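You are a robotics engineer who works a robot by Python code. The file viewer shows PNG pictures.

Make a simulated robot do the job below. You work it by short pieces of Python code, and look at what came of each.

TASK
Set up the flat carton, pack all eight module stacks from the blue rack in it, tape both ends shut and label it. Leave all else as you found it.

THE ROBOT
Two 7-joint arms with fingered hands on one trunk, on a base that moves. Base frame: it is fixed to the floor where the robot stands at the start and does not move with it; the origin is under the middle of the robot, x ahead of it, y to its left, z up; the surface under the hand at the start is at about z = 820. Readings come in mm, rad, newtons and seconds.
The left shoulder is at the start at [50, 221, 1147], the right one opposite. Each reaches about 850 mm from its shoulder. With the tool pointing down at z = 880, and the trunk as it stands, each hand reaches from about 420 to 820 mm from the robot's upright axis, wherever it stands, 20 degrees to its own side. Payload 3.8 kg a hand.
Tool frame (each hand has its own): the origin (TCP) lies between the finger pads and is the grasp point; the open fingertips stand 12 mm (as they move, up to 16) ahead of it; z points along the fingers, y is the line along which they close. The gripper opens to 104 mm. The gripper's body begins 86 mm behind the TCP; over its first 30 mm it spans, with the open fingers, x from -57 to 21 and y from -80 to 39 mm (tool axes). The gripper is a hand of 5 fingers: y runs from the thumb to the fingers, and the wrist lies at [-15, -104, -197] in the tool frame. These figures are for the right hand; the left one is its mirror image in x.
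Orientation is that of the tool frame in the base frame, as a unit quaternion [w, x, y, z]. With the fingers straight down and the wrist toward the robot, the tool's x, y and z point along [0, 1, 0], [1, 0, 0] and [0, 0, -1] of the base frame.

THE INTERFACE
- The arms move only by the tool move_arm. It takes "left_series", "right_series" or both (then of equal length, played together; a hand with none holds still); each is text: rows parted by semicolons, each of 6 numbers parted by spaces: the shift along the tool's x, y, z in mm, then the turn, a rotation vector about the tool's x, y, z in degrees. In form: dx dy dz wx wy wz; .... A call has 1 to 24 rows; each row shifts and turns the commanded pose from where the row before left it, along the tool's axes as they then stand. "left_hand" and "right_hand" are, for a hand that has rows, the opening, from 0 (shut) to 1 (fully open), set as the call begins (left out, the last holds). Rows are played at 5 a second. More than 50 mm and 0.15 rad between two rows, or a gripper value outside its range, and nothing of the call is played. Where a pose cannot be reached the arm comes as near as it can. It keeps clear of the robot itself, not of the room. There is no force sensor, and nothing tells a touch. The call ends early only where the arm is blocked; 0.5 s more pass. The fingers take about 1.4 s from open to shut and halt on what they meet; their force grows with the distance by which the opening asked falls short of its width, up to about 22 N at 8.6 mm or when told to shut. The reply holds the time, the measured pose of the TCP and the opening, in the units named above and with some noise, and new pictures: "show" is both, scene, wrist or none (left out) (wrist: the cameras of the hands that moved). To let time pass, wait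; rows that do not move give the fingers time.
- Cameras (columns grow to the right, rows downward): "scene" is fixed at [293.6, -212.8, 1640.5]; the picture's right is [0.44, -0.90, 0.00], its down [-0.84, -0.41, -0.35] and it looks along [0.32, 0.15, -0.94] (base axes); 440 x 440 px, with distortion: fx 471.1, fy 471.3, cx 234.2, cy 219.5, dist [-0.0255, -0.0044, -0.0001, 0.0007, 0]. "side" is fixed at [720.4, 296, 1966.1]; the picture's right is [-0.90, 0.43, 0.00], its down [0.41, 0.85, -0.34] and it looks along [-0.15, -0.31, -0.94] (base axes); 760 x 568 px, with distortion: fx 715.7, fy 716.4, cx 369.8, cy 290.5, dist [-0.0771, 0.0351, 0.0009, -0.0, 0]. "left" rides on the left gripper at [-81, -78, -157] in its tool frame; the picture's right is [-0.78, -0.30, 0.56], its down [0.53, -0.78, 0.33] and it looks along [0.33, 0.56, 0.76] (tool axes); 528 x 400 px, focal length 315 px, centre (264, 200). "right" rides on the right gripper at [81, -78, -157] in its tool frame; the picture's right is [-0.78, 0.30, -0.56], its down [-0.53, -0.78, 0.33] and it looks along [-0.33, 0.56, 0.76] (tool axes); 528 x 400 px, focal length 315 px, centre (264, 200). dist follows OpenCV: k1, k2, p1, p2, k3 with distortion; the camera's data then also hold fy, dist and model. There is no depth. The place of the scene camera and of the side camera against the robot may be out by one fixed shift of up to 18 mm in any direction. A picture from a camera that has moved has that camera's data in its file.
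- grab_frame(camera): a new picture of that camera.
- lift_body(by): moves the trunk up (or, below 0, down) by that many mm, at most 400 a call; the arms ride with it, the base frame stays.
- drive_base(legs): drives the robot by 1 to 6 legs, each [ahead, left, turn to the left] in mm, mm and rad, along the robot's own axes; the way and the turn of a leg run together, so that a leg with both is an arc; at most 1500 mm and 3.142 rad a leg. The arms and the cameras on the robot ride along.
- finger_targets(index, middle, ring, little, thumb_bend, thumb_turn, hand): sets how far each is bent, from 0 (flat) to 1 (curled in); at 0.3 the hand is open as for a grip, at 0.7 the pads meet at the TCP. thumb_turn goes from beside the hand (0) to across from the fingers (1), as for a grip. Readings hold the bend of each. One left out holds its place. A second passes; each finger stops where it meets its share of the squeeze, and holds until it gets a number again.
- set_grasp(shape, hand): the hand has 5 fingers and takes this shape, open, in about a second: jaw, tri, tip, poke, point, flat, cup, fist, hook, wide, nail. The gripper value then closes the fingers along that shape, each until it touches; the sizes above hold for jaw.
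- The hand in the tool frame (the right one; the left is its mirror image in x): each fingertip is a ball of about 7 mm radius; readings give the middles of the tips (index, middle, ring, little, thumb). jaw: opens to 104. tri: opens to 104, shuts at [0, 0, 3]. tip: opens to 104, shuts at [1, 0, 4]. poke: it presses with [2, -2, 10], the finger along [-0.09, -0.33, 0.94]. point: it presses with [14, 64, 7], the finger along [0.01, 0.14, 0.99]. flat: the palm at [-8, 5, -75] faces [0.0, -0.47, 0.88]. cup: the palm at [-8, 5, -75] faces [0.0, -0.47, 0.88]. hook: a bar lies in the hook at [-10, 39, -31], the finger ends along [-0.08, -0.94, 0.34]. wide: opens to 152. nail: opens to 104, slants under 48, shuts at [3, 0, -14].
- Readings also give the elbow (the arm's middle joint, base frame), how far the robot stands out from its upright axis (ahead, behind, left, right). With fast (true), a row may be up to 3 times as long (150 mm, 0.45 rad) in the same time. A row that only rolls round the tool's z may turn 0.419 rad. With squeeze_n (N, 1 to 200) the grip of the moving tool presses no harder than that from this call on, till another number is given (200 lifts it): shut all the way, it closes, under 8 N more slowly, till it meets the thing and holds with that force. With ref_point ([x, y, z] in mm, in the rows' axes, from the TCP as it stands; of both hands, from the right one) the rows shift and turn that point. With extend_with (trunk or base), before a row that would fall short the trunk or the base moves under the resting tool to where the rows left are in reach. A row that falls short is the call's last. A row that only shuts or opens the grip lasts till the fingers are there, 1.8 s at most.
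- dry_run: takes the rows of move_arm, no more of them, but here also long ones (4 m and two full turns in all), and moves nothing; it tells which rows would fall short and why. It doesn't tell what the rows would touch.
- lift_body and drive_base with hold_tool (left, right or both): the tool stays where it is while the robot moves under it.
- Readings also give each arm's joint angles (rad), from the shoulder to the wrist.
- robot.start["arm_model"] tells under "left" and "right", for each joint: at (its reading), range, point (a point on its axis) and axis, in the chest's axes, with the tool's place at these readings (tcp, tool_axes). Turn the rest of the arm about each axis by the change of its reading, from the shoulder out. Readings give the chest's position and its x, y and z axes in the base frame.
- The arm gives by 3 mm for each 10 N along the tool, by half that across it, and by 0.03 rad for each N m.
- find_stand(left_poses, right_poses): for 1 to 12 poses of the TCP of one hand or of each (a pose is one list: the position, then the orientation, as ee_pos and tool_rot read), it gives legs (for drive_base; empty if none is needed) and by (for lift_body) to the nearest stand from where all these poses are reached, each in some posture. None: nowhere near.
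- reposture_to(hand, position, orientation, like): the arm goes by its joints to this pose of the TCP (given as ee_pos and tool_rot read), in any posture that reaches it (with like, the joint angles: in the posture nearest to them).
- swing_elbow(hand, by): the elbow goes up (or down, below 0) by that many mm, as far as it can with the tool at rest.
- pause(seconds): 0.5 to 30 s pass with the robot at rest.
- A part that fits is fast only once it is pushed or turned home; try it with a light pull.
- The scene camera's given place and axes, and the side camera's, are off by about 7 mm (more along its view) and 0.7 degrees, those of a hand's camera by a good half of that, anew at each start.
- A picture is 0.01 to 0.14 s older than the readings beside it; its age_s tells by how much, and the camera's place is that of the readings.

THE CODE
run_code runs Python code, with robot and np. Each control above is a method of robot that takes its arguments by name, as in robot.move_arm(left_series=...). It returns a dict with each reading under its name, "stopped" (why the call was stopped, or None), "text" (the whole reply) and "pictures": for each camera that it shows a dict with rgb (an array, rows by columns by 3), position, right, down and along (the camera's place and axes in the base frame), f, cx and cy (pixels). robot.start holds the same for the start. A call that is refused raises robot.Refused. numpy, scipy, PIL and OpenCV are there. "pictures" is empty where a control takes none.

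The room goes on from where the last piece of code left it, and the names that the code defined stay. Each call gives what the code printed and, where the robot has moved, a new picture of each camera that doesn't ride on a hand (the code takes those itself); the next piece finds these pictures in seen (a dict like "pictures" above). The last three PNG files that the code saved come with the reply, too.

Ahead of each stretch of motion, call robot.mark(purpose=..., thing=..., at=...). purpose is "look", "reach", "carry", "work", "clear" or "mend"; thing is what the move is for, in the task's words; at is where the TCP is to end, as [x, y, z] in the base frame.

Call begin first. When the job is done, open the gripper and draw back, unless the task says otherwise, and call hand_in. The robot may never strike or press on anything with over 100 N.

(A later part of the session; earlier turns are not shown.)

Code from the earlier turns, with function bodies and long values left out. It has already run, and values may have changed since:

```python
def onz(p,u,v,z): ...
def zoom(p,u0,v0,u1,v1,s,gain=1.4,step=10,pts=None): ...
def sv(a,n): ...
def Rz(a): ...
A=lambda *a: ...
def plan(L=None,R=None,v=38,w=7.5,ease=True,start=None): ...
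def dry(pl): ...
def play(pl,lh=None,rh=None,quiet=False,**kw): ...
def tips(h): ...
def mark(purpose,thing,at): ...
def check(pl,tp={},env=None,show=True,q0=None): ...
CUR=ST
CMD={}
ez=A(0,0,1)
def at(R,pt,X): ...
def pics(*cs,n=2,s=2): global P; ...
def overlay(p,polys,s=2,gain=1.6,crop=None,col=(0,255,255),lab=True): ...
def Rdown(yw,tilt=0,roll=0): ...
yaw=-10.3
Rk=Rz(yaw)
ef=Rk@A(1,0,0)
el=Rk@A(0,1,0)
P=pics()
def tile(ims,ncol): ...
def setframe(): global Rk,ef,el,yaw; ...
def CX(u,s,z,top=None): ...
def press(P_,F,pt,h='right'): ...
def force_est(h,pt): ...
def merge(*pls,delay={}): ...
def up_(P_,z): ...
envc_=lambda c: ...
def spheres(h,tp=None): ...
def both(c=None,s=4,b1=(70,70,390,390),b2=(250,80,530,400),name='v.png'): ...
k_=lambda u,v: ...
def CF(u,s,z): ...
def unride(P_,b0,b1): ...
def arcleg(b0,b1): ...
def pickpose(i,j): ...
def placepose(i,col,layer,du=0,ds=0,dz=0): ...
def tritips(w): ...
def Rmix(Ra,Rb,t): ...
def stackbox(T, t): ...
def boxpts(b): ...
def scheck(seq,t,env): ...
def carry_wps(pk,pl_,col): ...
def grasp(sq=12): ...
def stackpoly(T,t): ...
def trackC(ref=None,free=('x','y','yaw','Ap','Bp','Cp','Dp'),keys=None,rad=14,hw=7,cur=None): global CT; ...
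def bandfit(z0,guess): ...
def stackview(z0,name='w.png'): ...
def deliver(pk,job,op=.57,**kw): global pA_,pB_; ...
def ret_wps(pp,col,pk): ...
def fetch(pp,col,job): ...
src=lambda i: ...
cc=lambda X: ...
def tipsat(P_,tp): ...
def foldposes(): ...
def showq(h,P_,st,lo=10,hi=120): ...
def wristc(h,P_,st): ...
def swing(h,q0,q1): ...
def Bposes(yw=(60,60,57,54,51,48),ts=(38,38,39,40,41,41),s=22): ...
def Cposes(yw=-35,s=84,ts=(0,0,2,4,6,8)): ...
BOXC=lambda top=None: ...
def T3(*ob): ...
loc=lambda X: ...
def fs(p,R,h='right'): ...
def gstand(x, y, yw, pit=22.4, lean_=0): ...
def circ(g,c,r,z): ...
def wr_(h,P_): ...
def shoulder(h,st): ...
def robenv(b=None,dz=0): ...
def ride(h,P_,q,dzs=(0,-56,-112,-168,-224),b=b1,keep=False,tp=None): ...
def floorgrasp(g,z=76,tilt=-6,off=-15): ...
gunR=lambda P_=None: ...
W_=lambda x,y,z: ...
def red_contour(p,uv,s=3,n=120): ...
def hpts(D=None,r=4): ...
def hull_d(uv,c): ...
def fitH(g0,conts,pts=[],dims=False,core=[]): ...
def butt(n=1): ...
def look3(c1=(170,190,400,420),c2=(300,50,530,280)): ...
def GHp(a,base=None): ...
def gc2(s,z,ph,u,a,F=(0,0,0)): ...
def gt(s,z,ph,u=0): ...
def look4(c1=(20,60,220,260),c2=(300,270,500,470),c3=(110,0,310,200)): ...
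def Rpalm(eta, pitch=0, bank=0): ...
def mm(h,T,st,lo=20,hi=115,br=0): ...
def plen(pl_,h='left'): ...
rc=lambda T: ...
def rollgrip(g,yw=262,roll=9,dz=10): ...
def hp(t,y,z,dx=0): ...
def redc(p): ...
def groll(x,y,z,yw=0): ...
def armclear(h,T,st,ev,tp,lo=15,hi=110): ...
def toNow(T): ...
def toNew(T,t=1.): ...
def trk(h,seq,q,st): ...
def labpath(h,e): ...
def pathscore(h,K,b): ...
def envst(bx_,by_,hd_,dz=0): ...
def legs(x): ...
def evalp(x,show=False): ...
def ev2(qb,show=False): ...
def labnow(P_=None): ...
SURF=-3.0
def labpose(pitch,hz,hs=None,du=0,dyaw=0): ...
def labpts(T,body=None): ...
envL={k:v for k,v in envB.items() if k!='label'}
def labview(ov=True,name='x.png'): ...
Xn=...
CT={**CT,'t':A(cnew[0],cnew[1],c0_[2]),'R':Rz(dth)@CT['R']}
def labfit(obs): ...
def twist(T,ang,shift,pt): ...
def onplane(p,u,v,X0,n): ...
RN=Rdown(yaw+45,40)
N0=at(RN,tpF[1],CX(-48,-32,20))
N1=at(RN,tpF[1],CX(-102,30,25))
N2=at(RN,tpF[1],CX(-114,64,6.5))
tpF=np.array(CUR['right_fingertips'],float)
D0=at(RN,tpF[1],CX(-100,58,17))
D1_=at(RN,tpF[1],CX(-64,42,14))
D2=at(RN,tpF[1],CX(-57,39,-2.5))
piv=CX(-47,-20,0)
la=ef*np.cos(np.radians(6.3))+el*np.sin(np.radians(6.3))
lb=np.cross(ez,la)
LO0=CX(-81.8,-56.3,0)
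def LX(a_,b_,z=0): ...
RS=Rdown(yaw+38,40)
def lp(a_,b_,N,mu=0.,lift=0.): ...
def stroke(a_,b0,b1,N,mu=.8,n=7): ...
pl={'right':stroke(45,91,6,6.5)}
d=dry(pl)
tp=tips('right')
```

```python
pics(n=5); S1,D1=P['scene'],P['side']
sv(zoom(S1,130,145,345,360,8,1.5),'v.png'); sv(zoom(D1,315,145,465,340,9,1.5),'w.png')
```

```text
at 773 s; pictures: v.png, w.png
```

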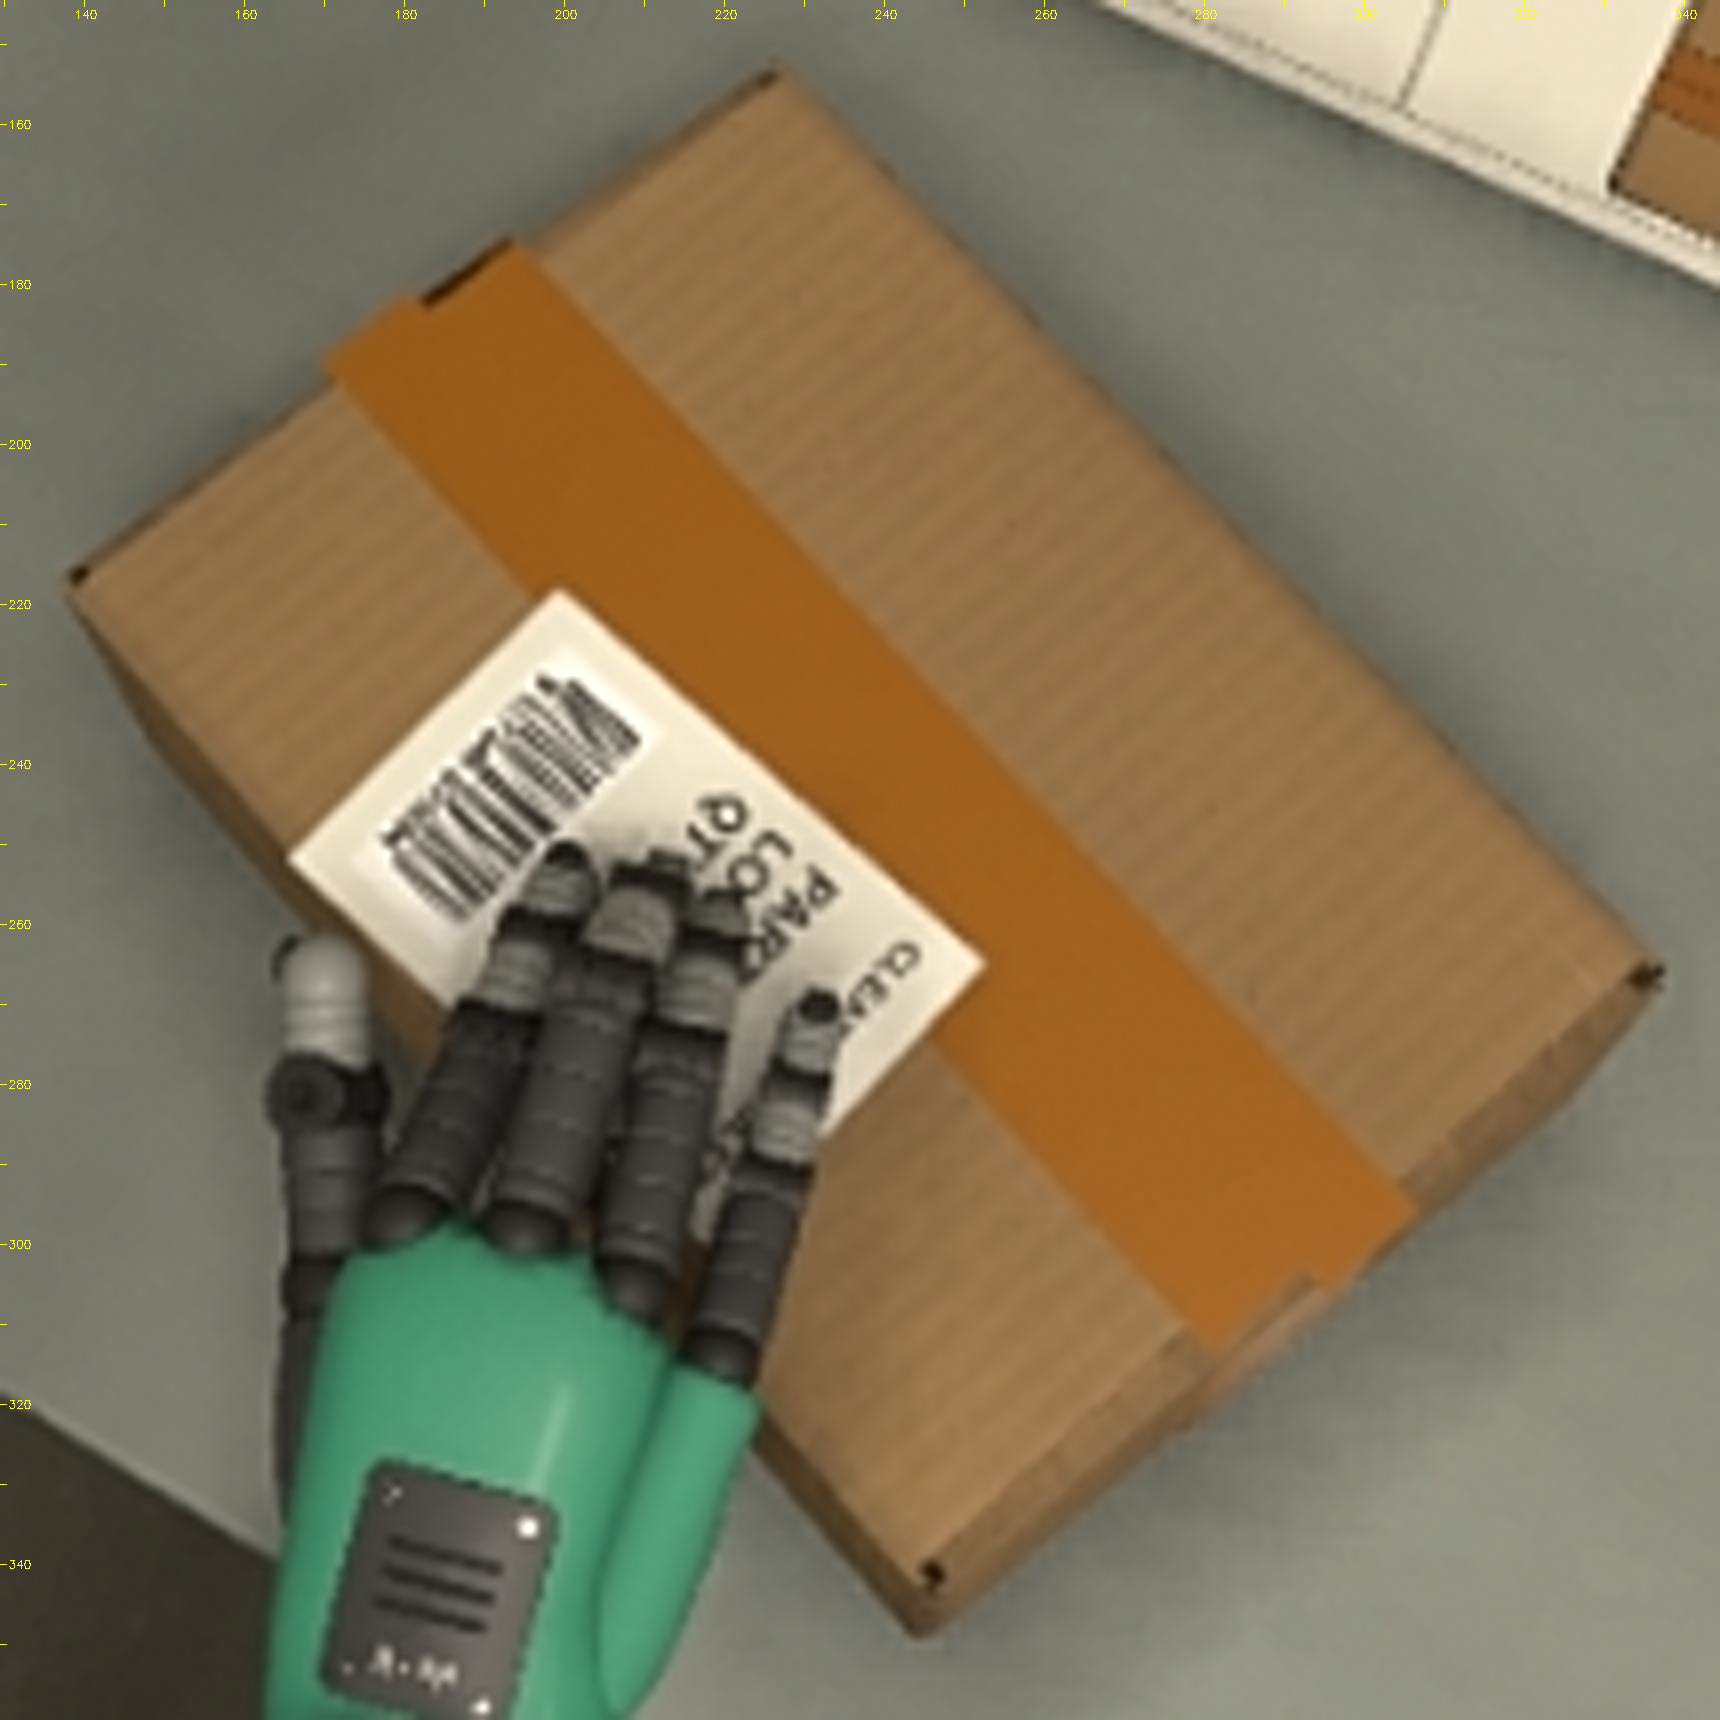

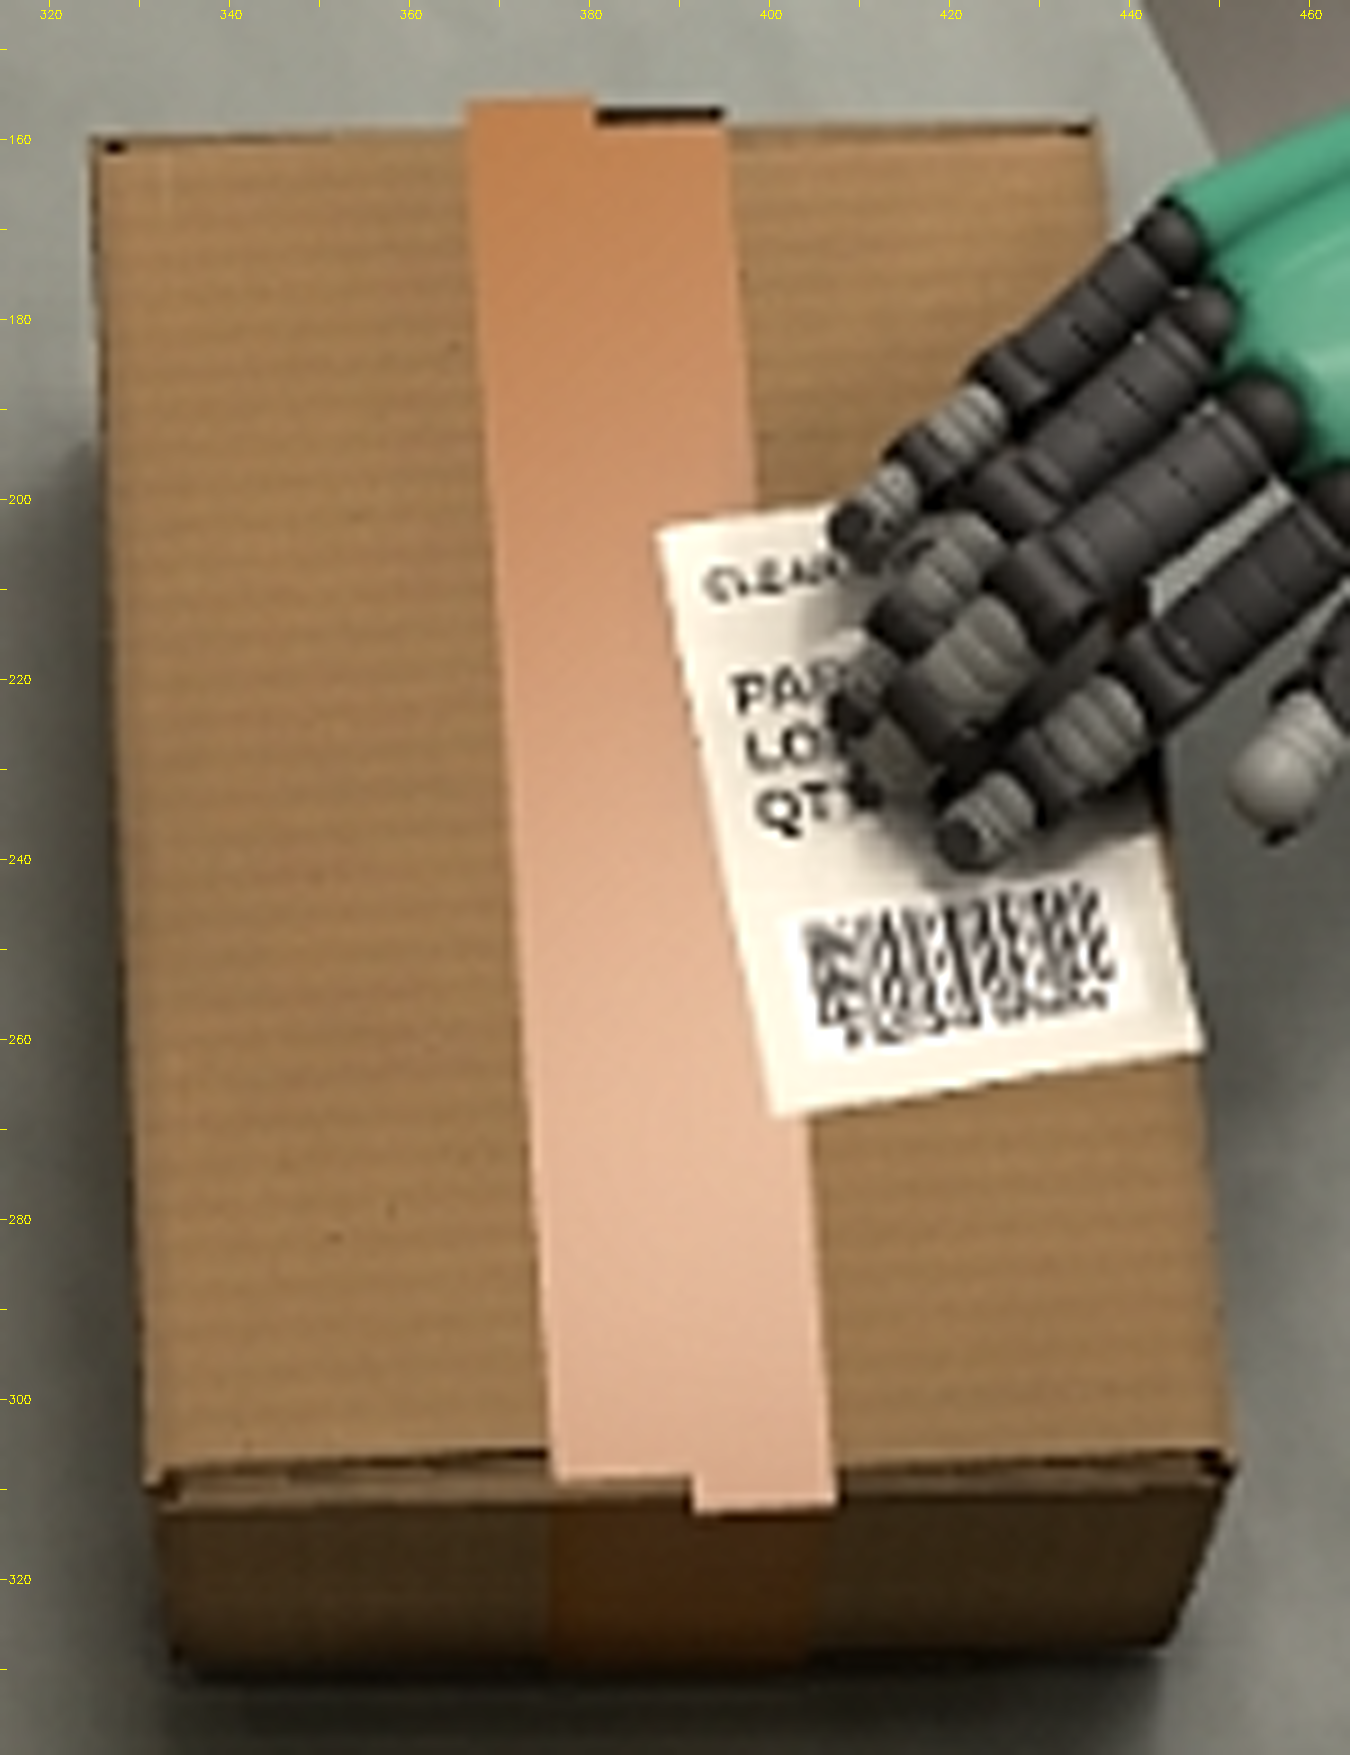

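```python
X2={k:T3((S1,*a_),(D1,*b_)) for k,(a_,b_) in {'nl':((139.4,216.3),(449.2,306.6)),'fl':((225.1,154.1),(333.1,309.1)),'fr':((334.7,266.5),(327.2,160.8))}.items()}
X2r=T3((S1,245.9,341.2),(D1,434.2,158.9))
a=np.array([Xn[k][:2] for k in Xn]); b=np.array([X2[k][:2] for k in Xn]); ac,bc=a-a.mean(0),b-b.mean(0)
dth=np.degrees(np.arctan2((ac[:,0]*bc[:,1]-ac[:,1]*bc[:,0]).sum(),(ac*bc).sum())); c0_=CT['t'].copy(); cnew=b.mean(0)+(Rz(dth)@np.r_[c0_[:2]-a.mean(0),0])[:2]
print({k:cc(v).round(1).tolist() for k,v in Xn.items()})
CT={**CT,'t':A(cnew[0],cnew[1],c0_[2]),'R':Rz(dth)@CT['R']}; setframe(); print(dth,CX(0,0,0),{k:cc(v).round(1).tolist() for k,v in X2.items()},cc(X2r).round(1),X2r.round())
TGT=np.array([CX(u,s,SURF) for u,s in ((-9,57.5),(-9,-57.5),(-85,-57.5),(-85,57.5))])
LO=labfit({'tab_far':((199.2,217.8),(400.3,268.6)),'tab_near':((165.2,251.8),(448.3,261.2)),'end_far':((252.9,265.1),(387.2,203.6))})
for u,v in ((451.3,303),(450.2,290),(448.9,275),(437.5,164)): print('side',cc(onz(P['side'],u,v,926-4.5)).round(1))
sv(tile([zoom(P['right'],195,120,255,180,14,2.2),zoom(P['left'],280,285,340,345,14,1.6)],2),'x.png')
```

```text
{'nl': [[-88.8, 132.9, -4.1]], 'fl': [[88.8, 125.4, -3.0]], 'fr': [[88.6, -133.1, -7.3]]}
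yaw -22.5 [ 490.41 -103.96  872.  ] {'Am': 90, 'Dm': 90, 'Bm': 90, 'Cm': 90, 'Bp': 90, 'Cp': 90, 'Ap': 92, 'Dp': 93} 88.2
2.073716182898966 [ 490.41 -103.96  926.  ] {'nl': [[-88.5, 132.3, -3.4]], 'fl': [[88.8, 125.9, -4.0]], 'fr': [[88.2, -133.2, -7.5]]} [[ -89.6 -126.6   -7.7]] [ 359. -187.  918.]
{'tab_far': [-18.2, 66.3, -2.7], 'tab_near': [-94.2, 58.1, -3.2], 'end_far': [-5.5, -48.0, -5.5]} skew 6.3 centre [-49.9   5.   -4.3]
side [[-92.  126.3  -4.5]]
side [[-92.4 105.2  -4.5]]
side [[-92.8  80.4  -4.5]]
side [[ -93.2 -115.2   -4.5]]
at 773 s; pictures: x.png
```

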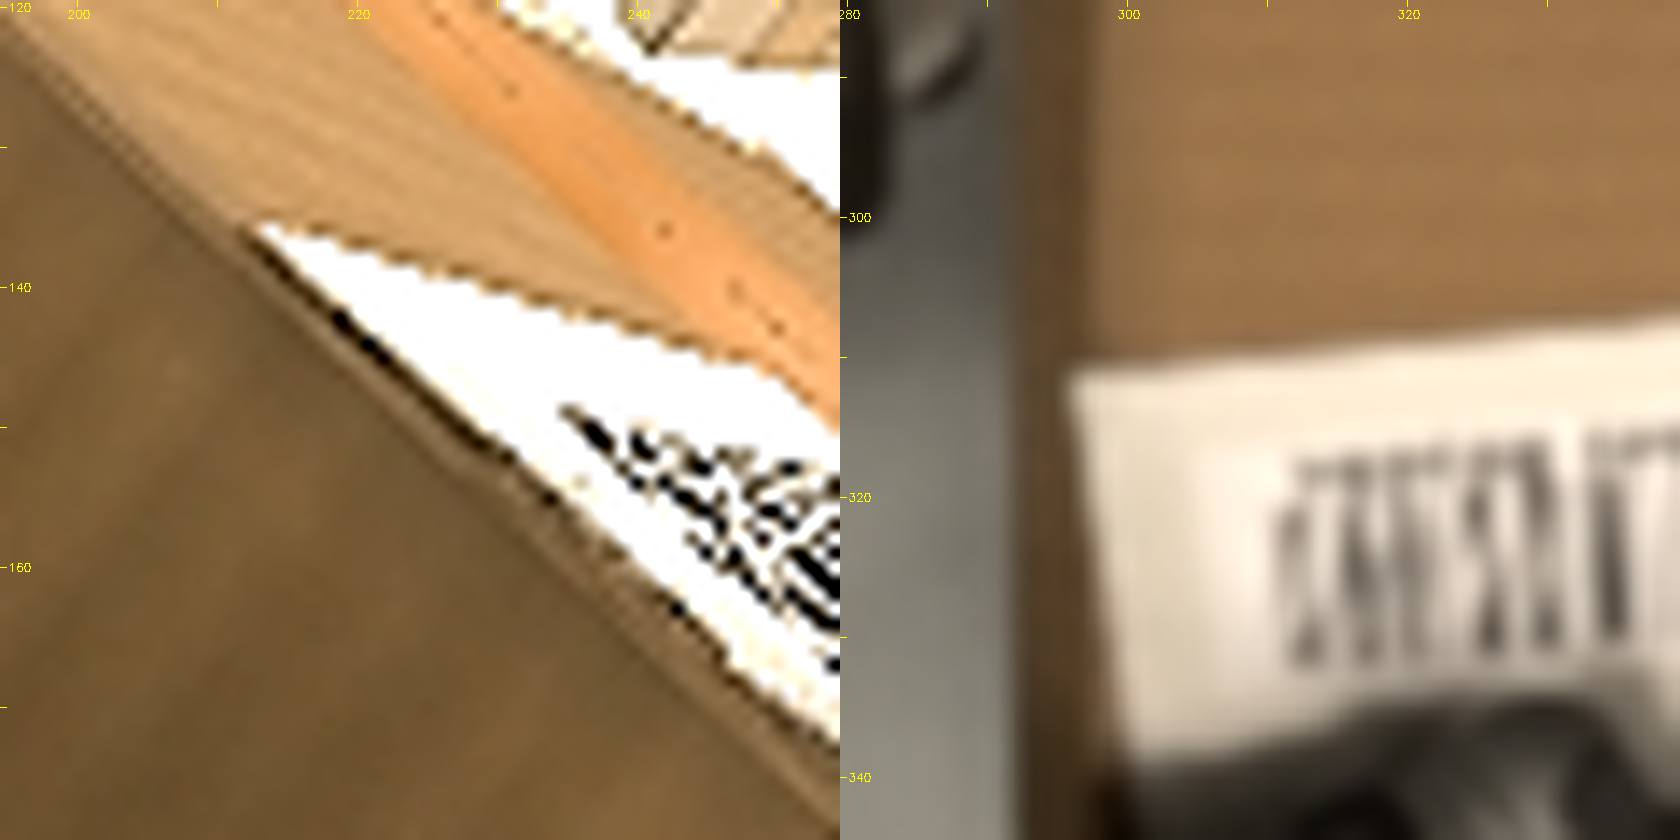

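```python
la=ef*np.cos(np.radians(6.3))+el*np.sin(np.radians(6.3)); lb=np.cross(ez,la); LO0=CX(-81.8,-56.3,0)
RS=Rdown(yaw+36,40); tp=tips('right'); a0,b0=(tp[1]-LO0)@la,(tp[1]-LO0)@lb; print(a0,b0)
NP=11.
rows=[lp(a0,b0,NP*.8),lp(a0,b0,NP),lp(a0,b0,NP)]; prev=(a0,b0)
def dab(p,q):
    return [lp(*p,3.),lp(*p,0,lift=6),lp((p[0]+q[0])/2,(p[1]+q[1])/2,0,lift=13),lp(*q,0,lift=6),lp(*q,3.5),lp(*q,NP),lp(*q,NP)]
for q in ((59,94),(21,92)): rows+=dab(prev,q); prev=q
pl={'right':rows}; d=dry(pl); print(d,len(rows)); assert 'every' in d
print(max(np.linalg.norm(rows[i+1][0]-rows[i][0]) for i in range(len(rows)-1)))
mark('work','label',rows[-1][0]); play(pl); tp=tips('right'); print(cc(tp).round(1).tolist(),force_est('right',tp[1])[1]@Rk,(tp[1]-LO0)@la,(tp[1]-LO0)@lb)
def labview2():
    pics(n=3); lab={'t':np.array([LX(*q_,-4) for q_ in ((0,0),(76,0),(76,115),(0,115))])}
    sv(tile([overlay(P['scene'],lab,6,1.5,(130,180,280,330)),overlay(P['side'],lab,6,1.5,(340,170,490,320)),overlay(P['left'],lab,4.5,1.5,(190,190,390,390)),overlay(P['right'],{},3,1.8,(130,0,430,300))],2),'x.png')
labview2()
```

```text
44.9280054040428 57.60763585131593
Traceback (most recent call last):
  File "code406", line 8, in <module>
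    pl={'right':rows}; d=dry(pl); print(d,len(rows)); assert 'every' in d
                         ~~~^^^^
TypeError: 'list' object is not callable
at 773 s; pictures: none, as the robot has not moved
```

```python
RW=rows
t_=open('/workdir/runs/start0/lib.py').read(); j=t_.index('def rows('); k_=t_.index('\ndef ',j+5); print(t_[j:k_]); exec(t_[j:k_])
pl={'right':RW}; d=dry(pl); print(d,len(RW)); assert 'every' in d
print(max(np.linalg.norm(RW[i+1][0]-RW[i][0]) for i in range(len(RW)-1)))
mark('work','label',RW[-1][0]); play(pl); tp=tips('right'); print(cc(tp).round(1).tolist(),force_est('right',tp[1])[1]@Rk,(tp[1]-LO0)@la,(tp[1]-LO0)@lb)
def labview2():
    pics(n=3); lab={'t':np.array([LX(*q_,-4) for q_ in ((0,0),(76,0),(76,115),(0,115))])}
    sv(tile([overlay(P['scene'],lab,6,1.5,(130,180,280,330)),overlay(P['side'],lab,6,1.5,(340,170,490,320)),overlay(P['left'],lab,4.5,1.5,(190,190,390,390)),overlay(P['right'],{},3,1.8,(130,0,430,300))],2),'x.png')
labview2()
```

```text
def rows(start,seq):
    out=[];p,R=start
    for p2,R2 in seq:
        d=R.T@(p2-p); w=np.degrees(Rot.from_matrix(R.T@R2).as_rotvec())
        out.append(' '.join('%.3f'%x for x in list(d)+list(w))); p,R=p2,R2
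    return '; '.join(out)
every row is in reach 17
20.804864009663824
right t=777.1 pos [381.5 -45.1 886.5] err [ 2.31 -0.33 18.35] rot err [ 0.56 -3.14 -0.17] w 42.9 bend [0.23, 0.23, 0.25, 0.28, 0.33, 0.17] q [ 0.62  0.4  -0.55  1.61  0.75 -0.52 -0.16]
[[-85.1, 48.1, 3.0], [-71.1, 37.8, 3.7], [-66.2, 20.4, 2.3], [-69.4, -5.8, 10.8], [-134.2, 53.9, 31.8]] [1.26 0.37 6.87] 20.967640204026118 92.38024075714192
at 777 s; pictures: scene, side, x.png
```

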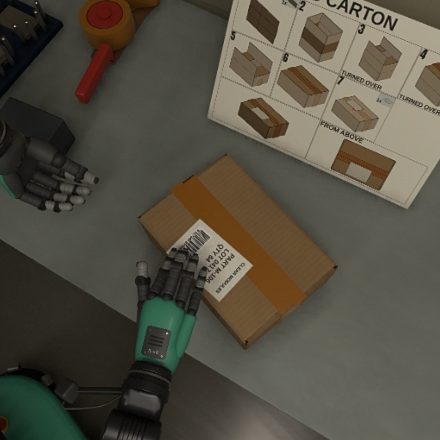

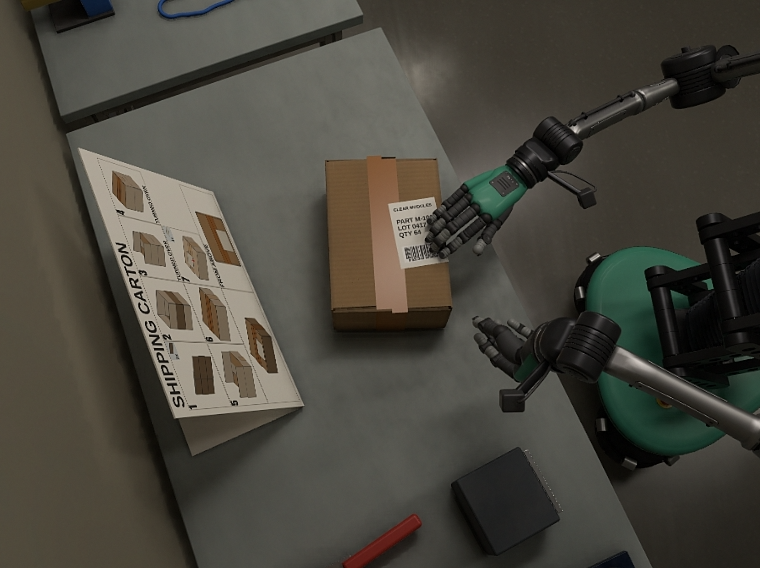

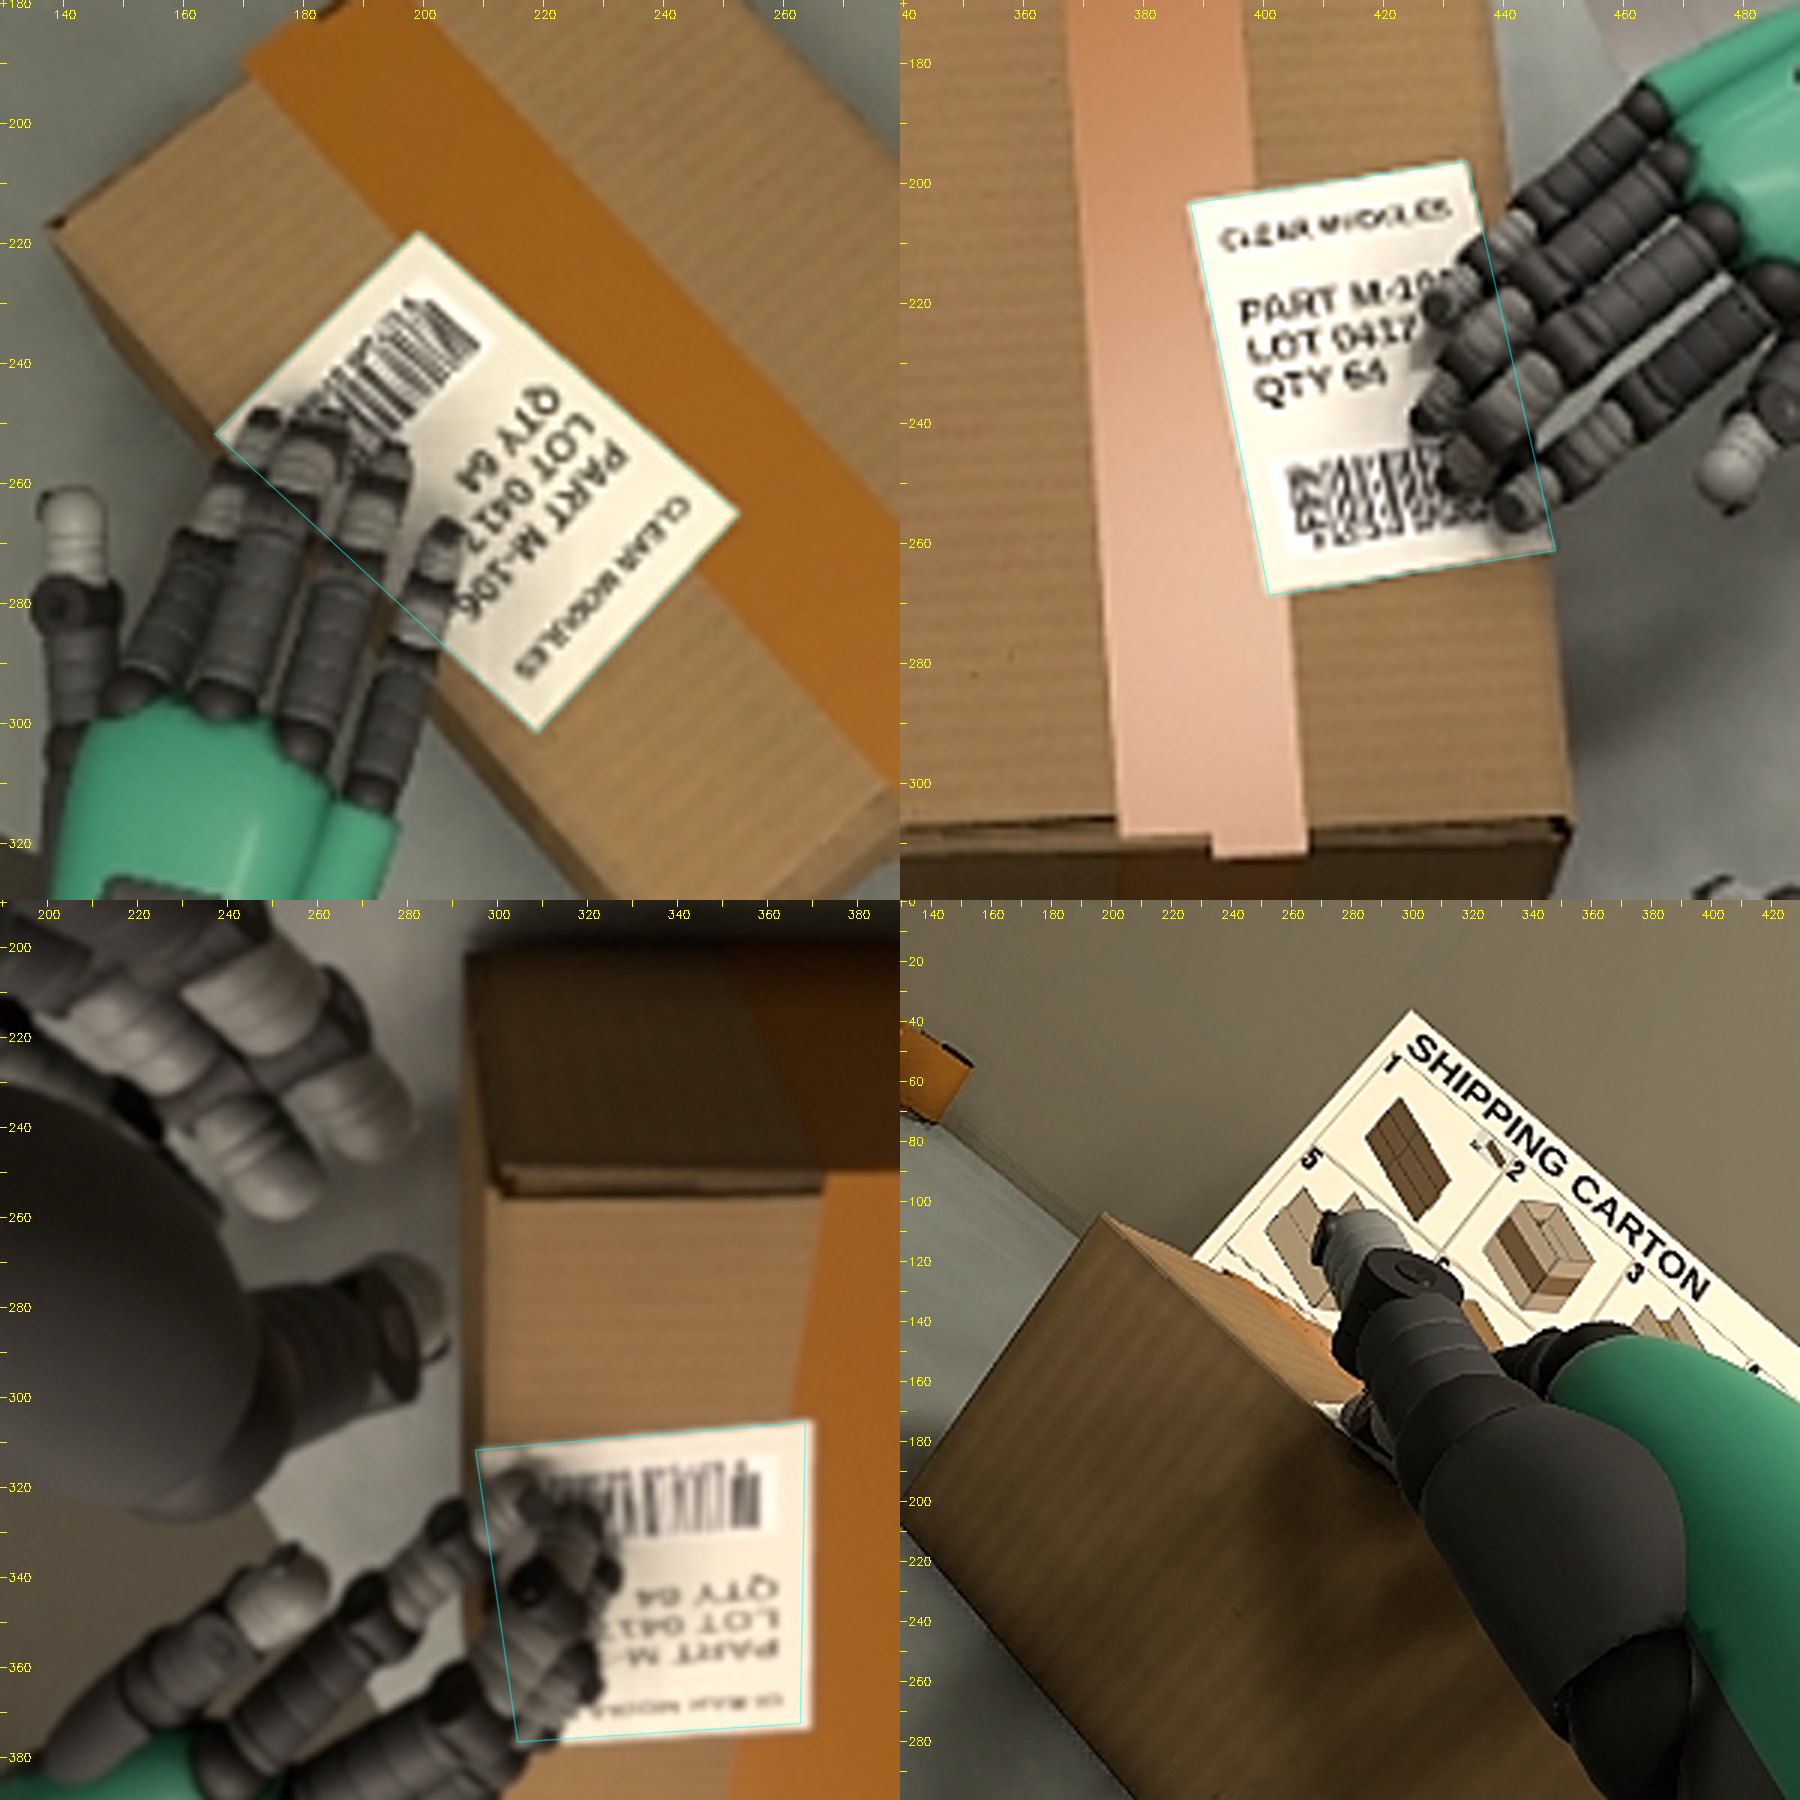

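```python
NP=13.; RW=[]
for q in ((21,54),(64,56),(61,22),(21,22)): RW+=dab(prev,q); prev=q
pl={'right':RW}; d=dry(pl); print(d,len(RW)); assert 'every' in d
mark('work','label',RW[-1][0]); play({'right':RW[:14]}); play({'right':RW[14:]}); tp=tips('right'); print(cc(tp).round(1).tolist(),force_est('right',tp[1])[1]@Rk,(tp[1]-LO0)@la,(tp[1]-LO0)@lb)
labview2()
```

```text
every row is in reach 28
right t=780.4 pos [412.1 -91.3 887.2] err [ 3.2   0.42 23.27] rot err [ 0.55 -4.18  0.09] w 42.4 bend [0.23, 0.25, 0.26, 0.31, 0.33, 0.17] q [ 0.79  0.45 -0.63  1.39  1.05 -0.44 -0.37]
right t=783.7 pos [ 359.6 -112.5  886.2] err [ 1.47 -0.11 22.69] rot err [ 0.45 -3.83 -0.28] w 42.4 bend [0.22, 0.24, 0.25, 0.29, 0.33, 0.17] q [ 0.65  0.6  -0.57  1.6   1.05 -0.45 -0.3 ]
[[-79.2, -21.1, 2.5], [-67.4, -32.5, 3.3], [-60.6, -50.1, 1.9], [-64.3, -76.3, 9.7], [-128.6, -16.2, 31.3]] [1.71 0.27 8.29] 16.939578389416763 22.02545598874931
at 784 s; pictures: scene, side, x.png
```

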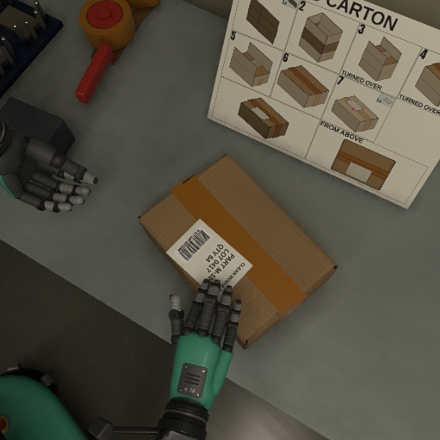

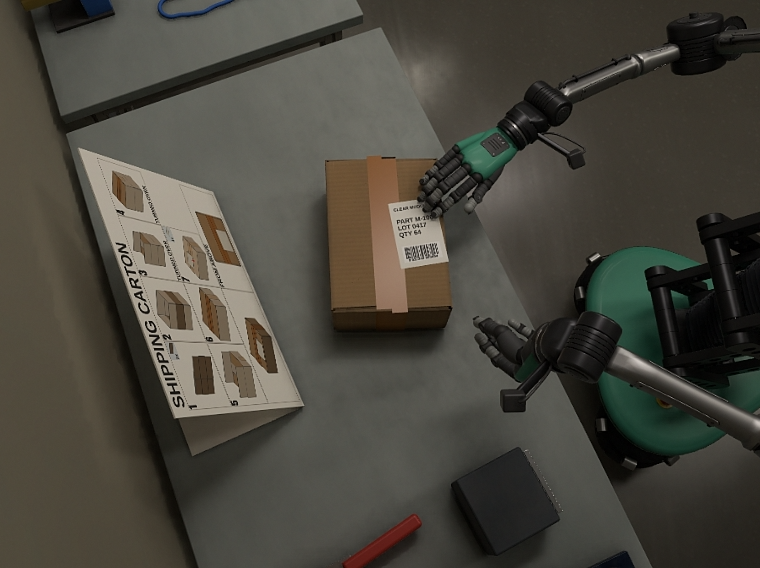

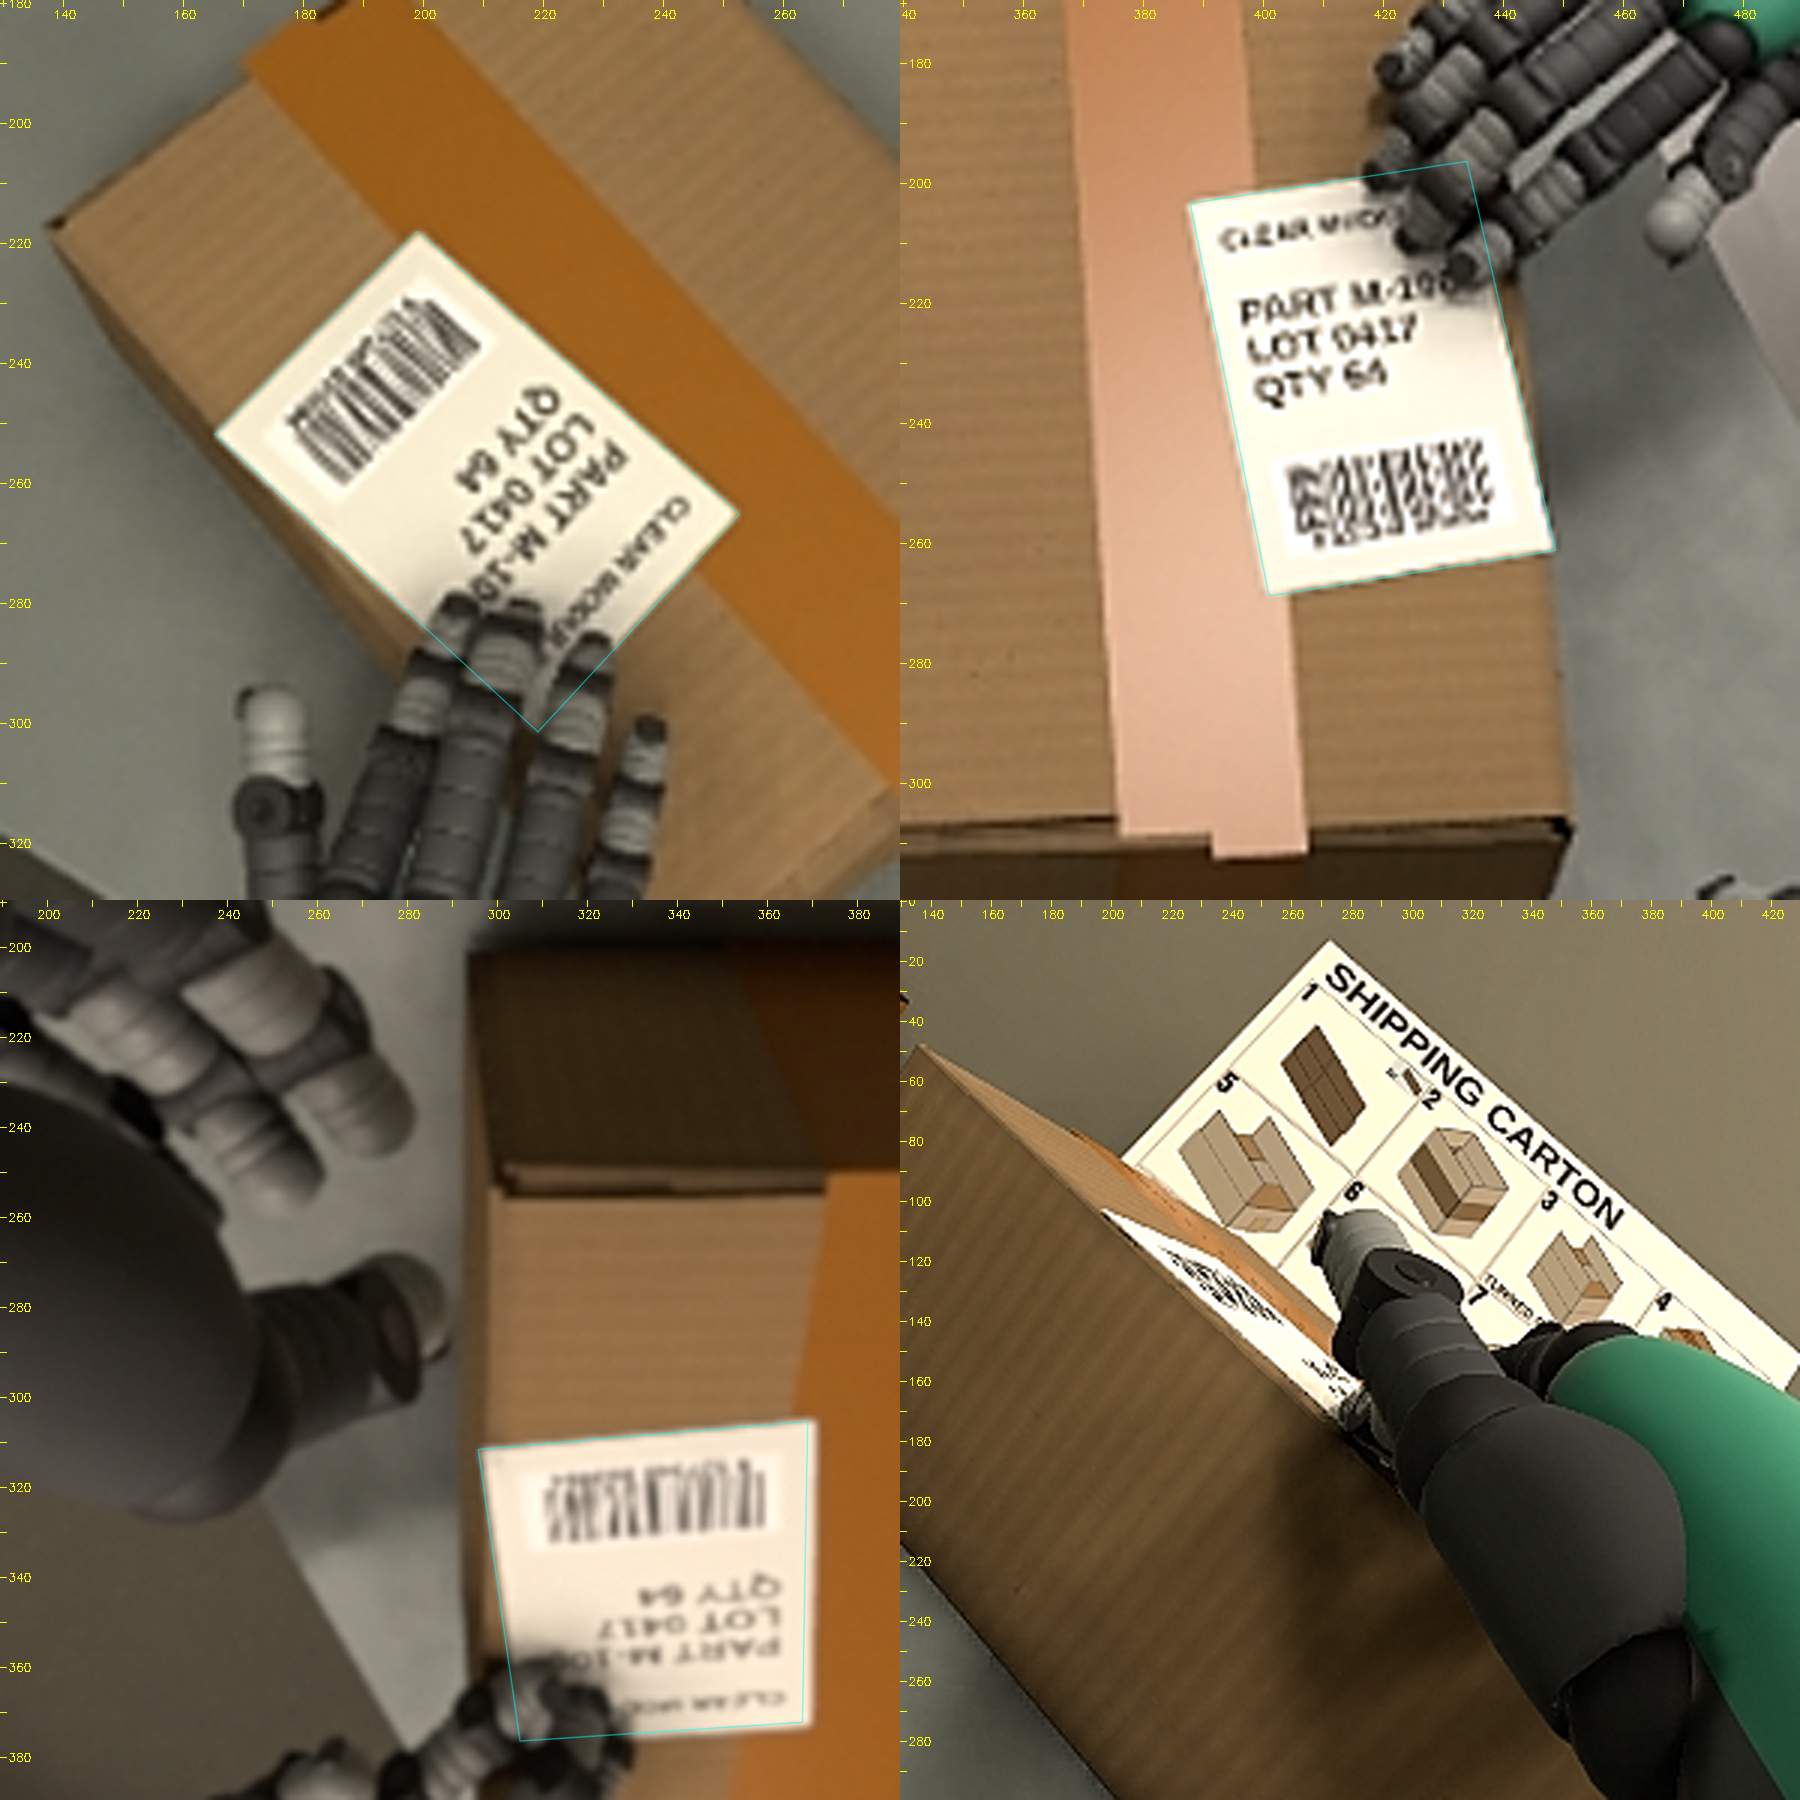

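```python
pics(n=6)
sv(tile([zoom(P['right'],175,80,295,190,7.5,2.2),zoom(P['scene'],225,50,425,215,4.6,1.3)],2),'v.png')
pL,RL=CMD['left']; LE=(A(385,190,1095),RL)
RU=lp(21,22,0,lift=22); RE=(A(300,-150,1010),Rdown(yaw+26,40))
plR=plan(R=[lp(21,22,3.),RU,RE],v=[20,20,32],w=5); plL=plan(L=[(pL+A(-14,14,36),RL),LE],v=20,w=5)
pl=merge(plL,plR); o=check(pl,env=envL); print(dry(pl),len(pl['left'])); print(np.array(o['left'])[[0,-1]].round(2),np.array(o['right'])[[0,-1]].round(2))
```

```text
left 8 rows, ik err 0.2 q [ 2.31  0.97 -1.93  1.72 -1.16  1.3  -0.25] {}
right 8 rows, ik err 0.3 q [ 0.54  0.71 -0.28  1.99  0.75 -0.73  0.13] {'carton': (-18, 'tip', 0)}
hand-hand 193 at row 0
every row is in reach 8
[[ 2.07  0.69 -1.95  1.36 -1.16  1.14 -0.36]
 [ 2.31  0.97 -1.93  1.72 -1.16  1.3  -0.25]] [[ 0.67  0.59 -0.59  1.56  1.08 -0.45 -0.34]
 [ 0.54  0.71 -0.28  1.99  0.75 -0.73  0.13]]
at 784 s; pictures: scene, side, v.png
```

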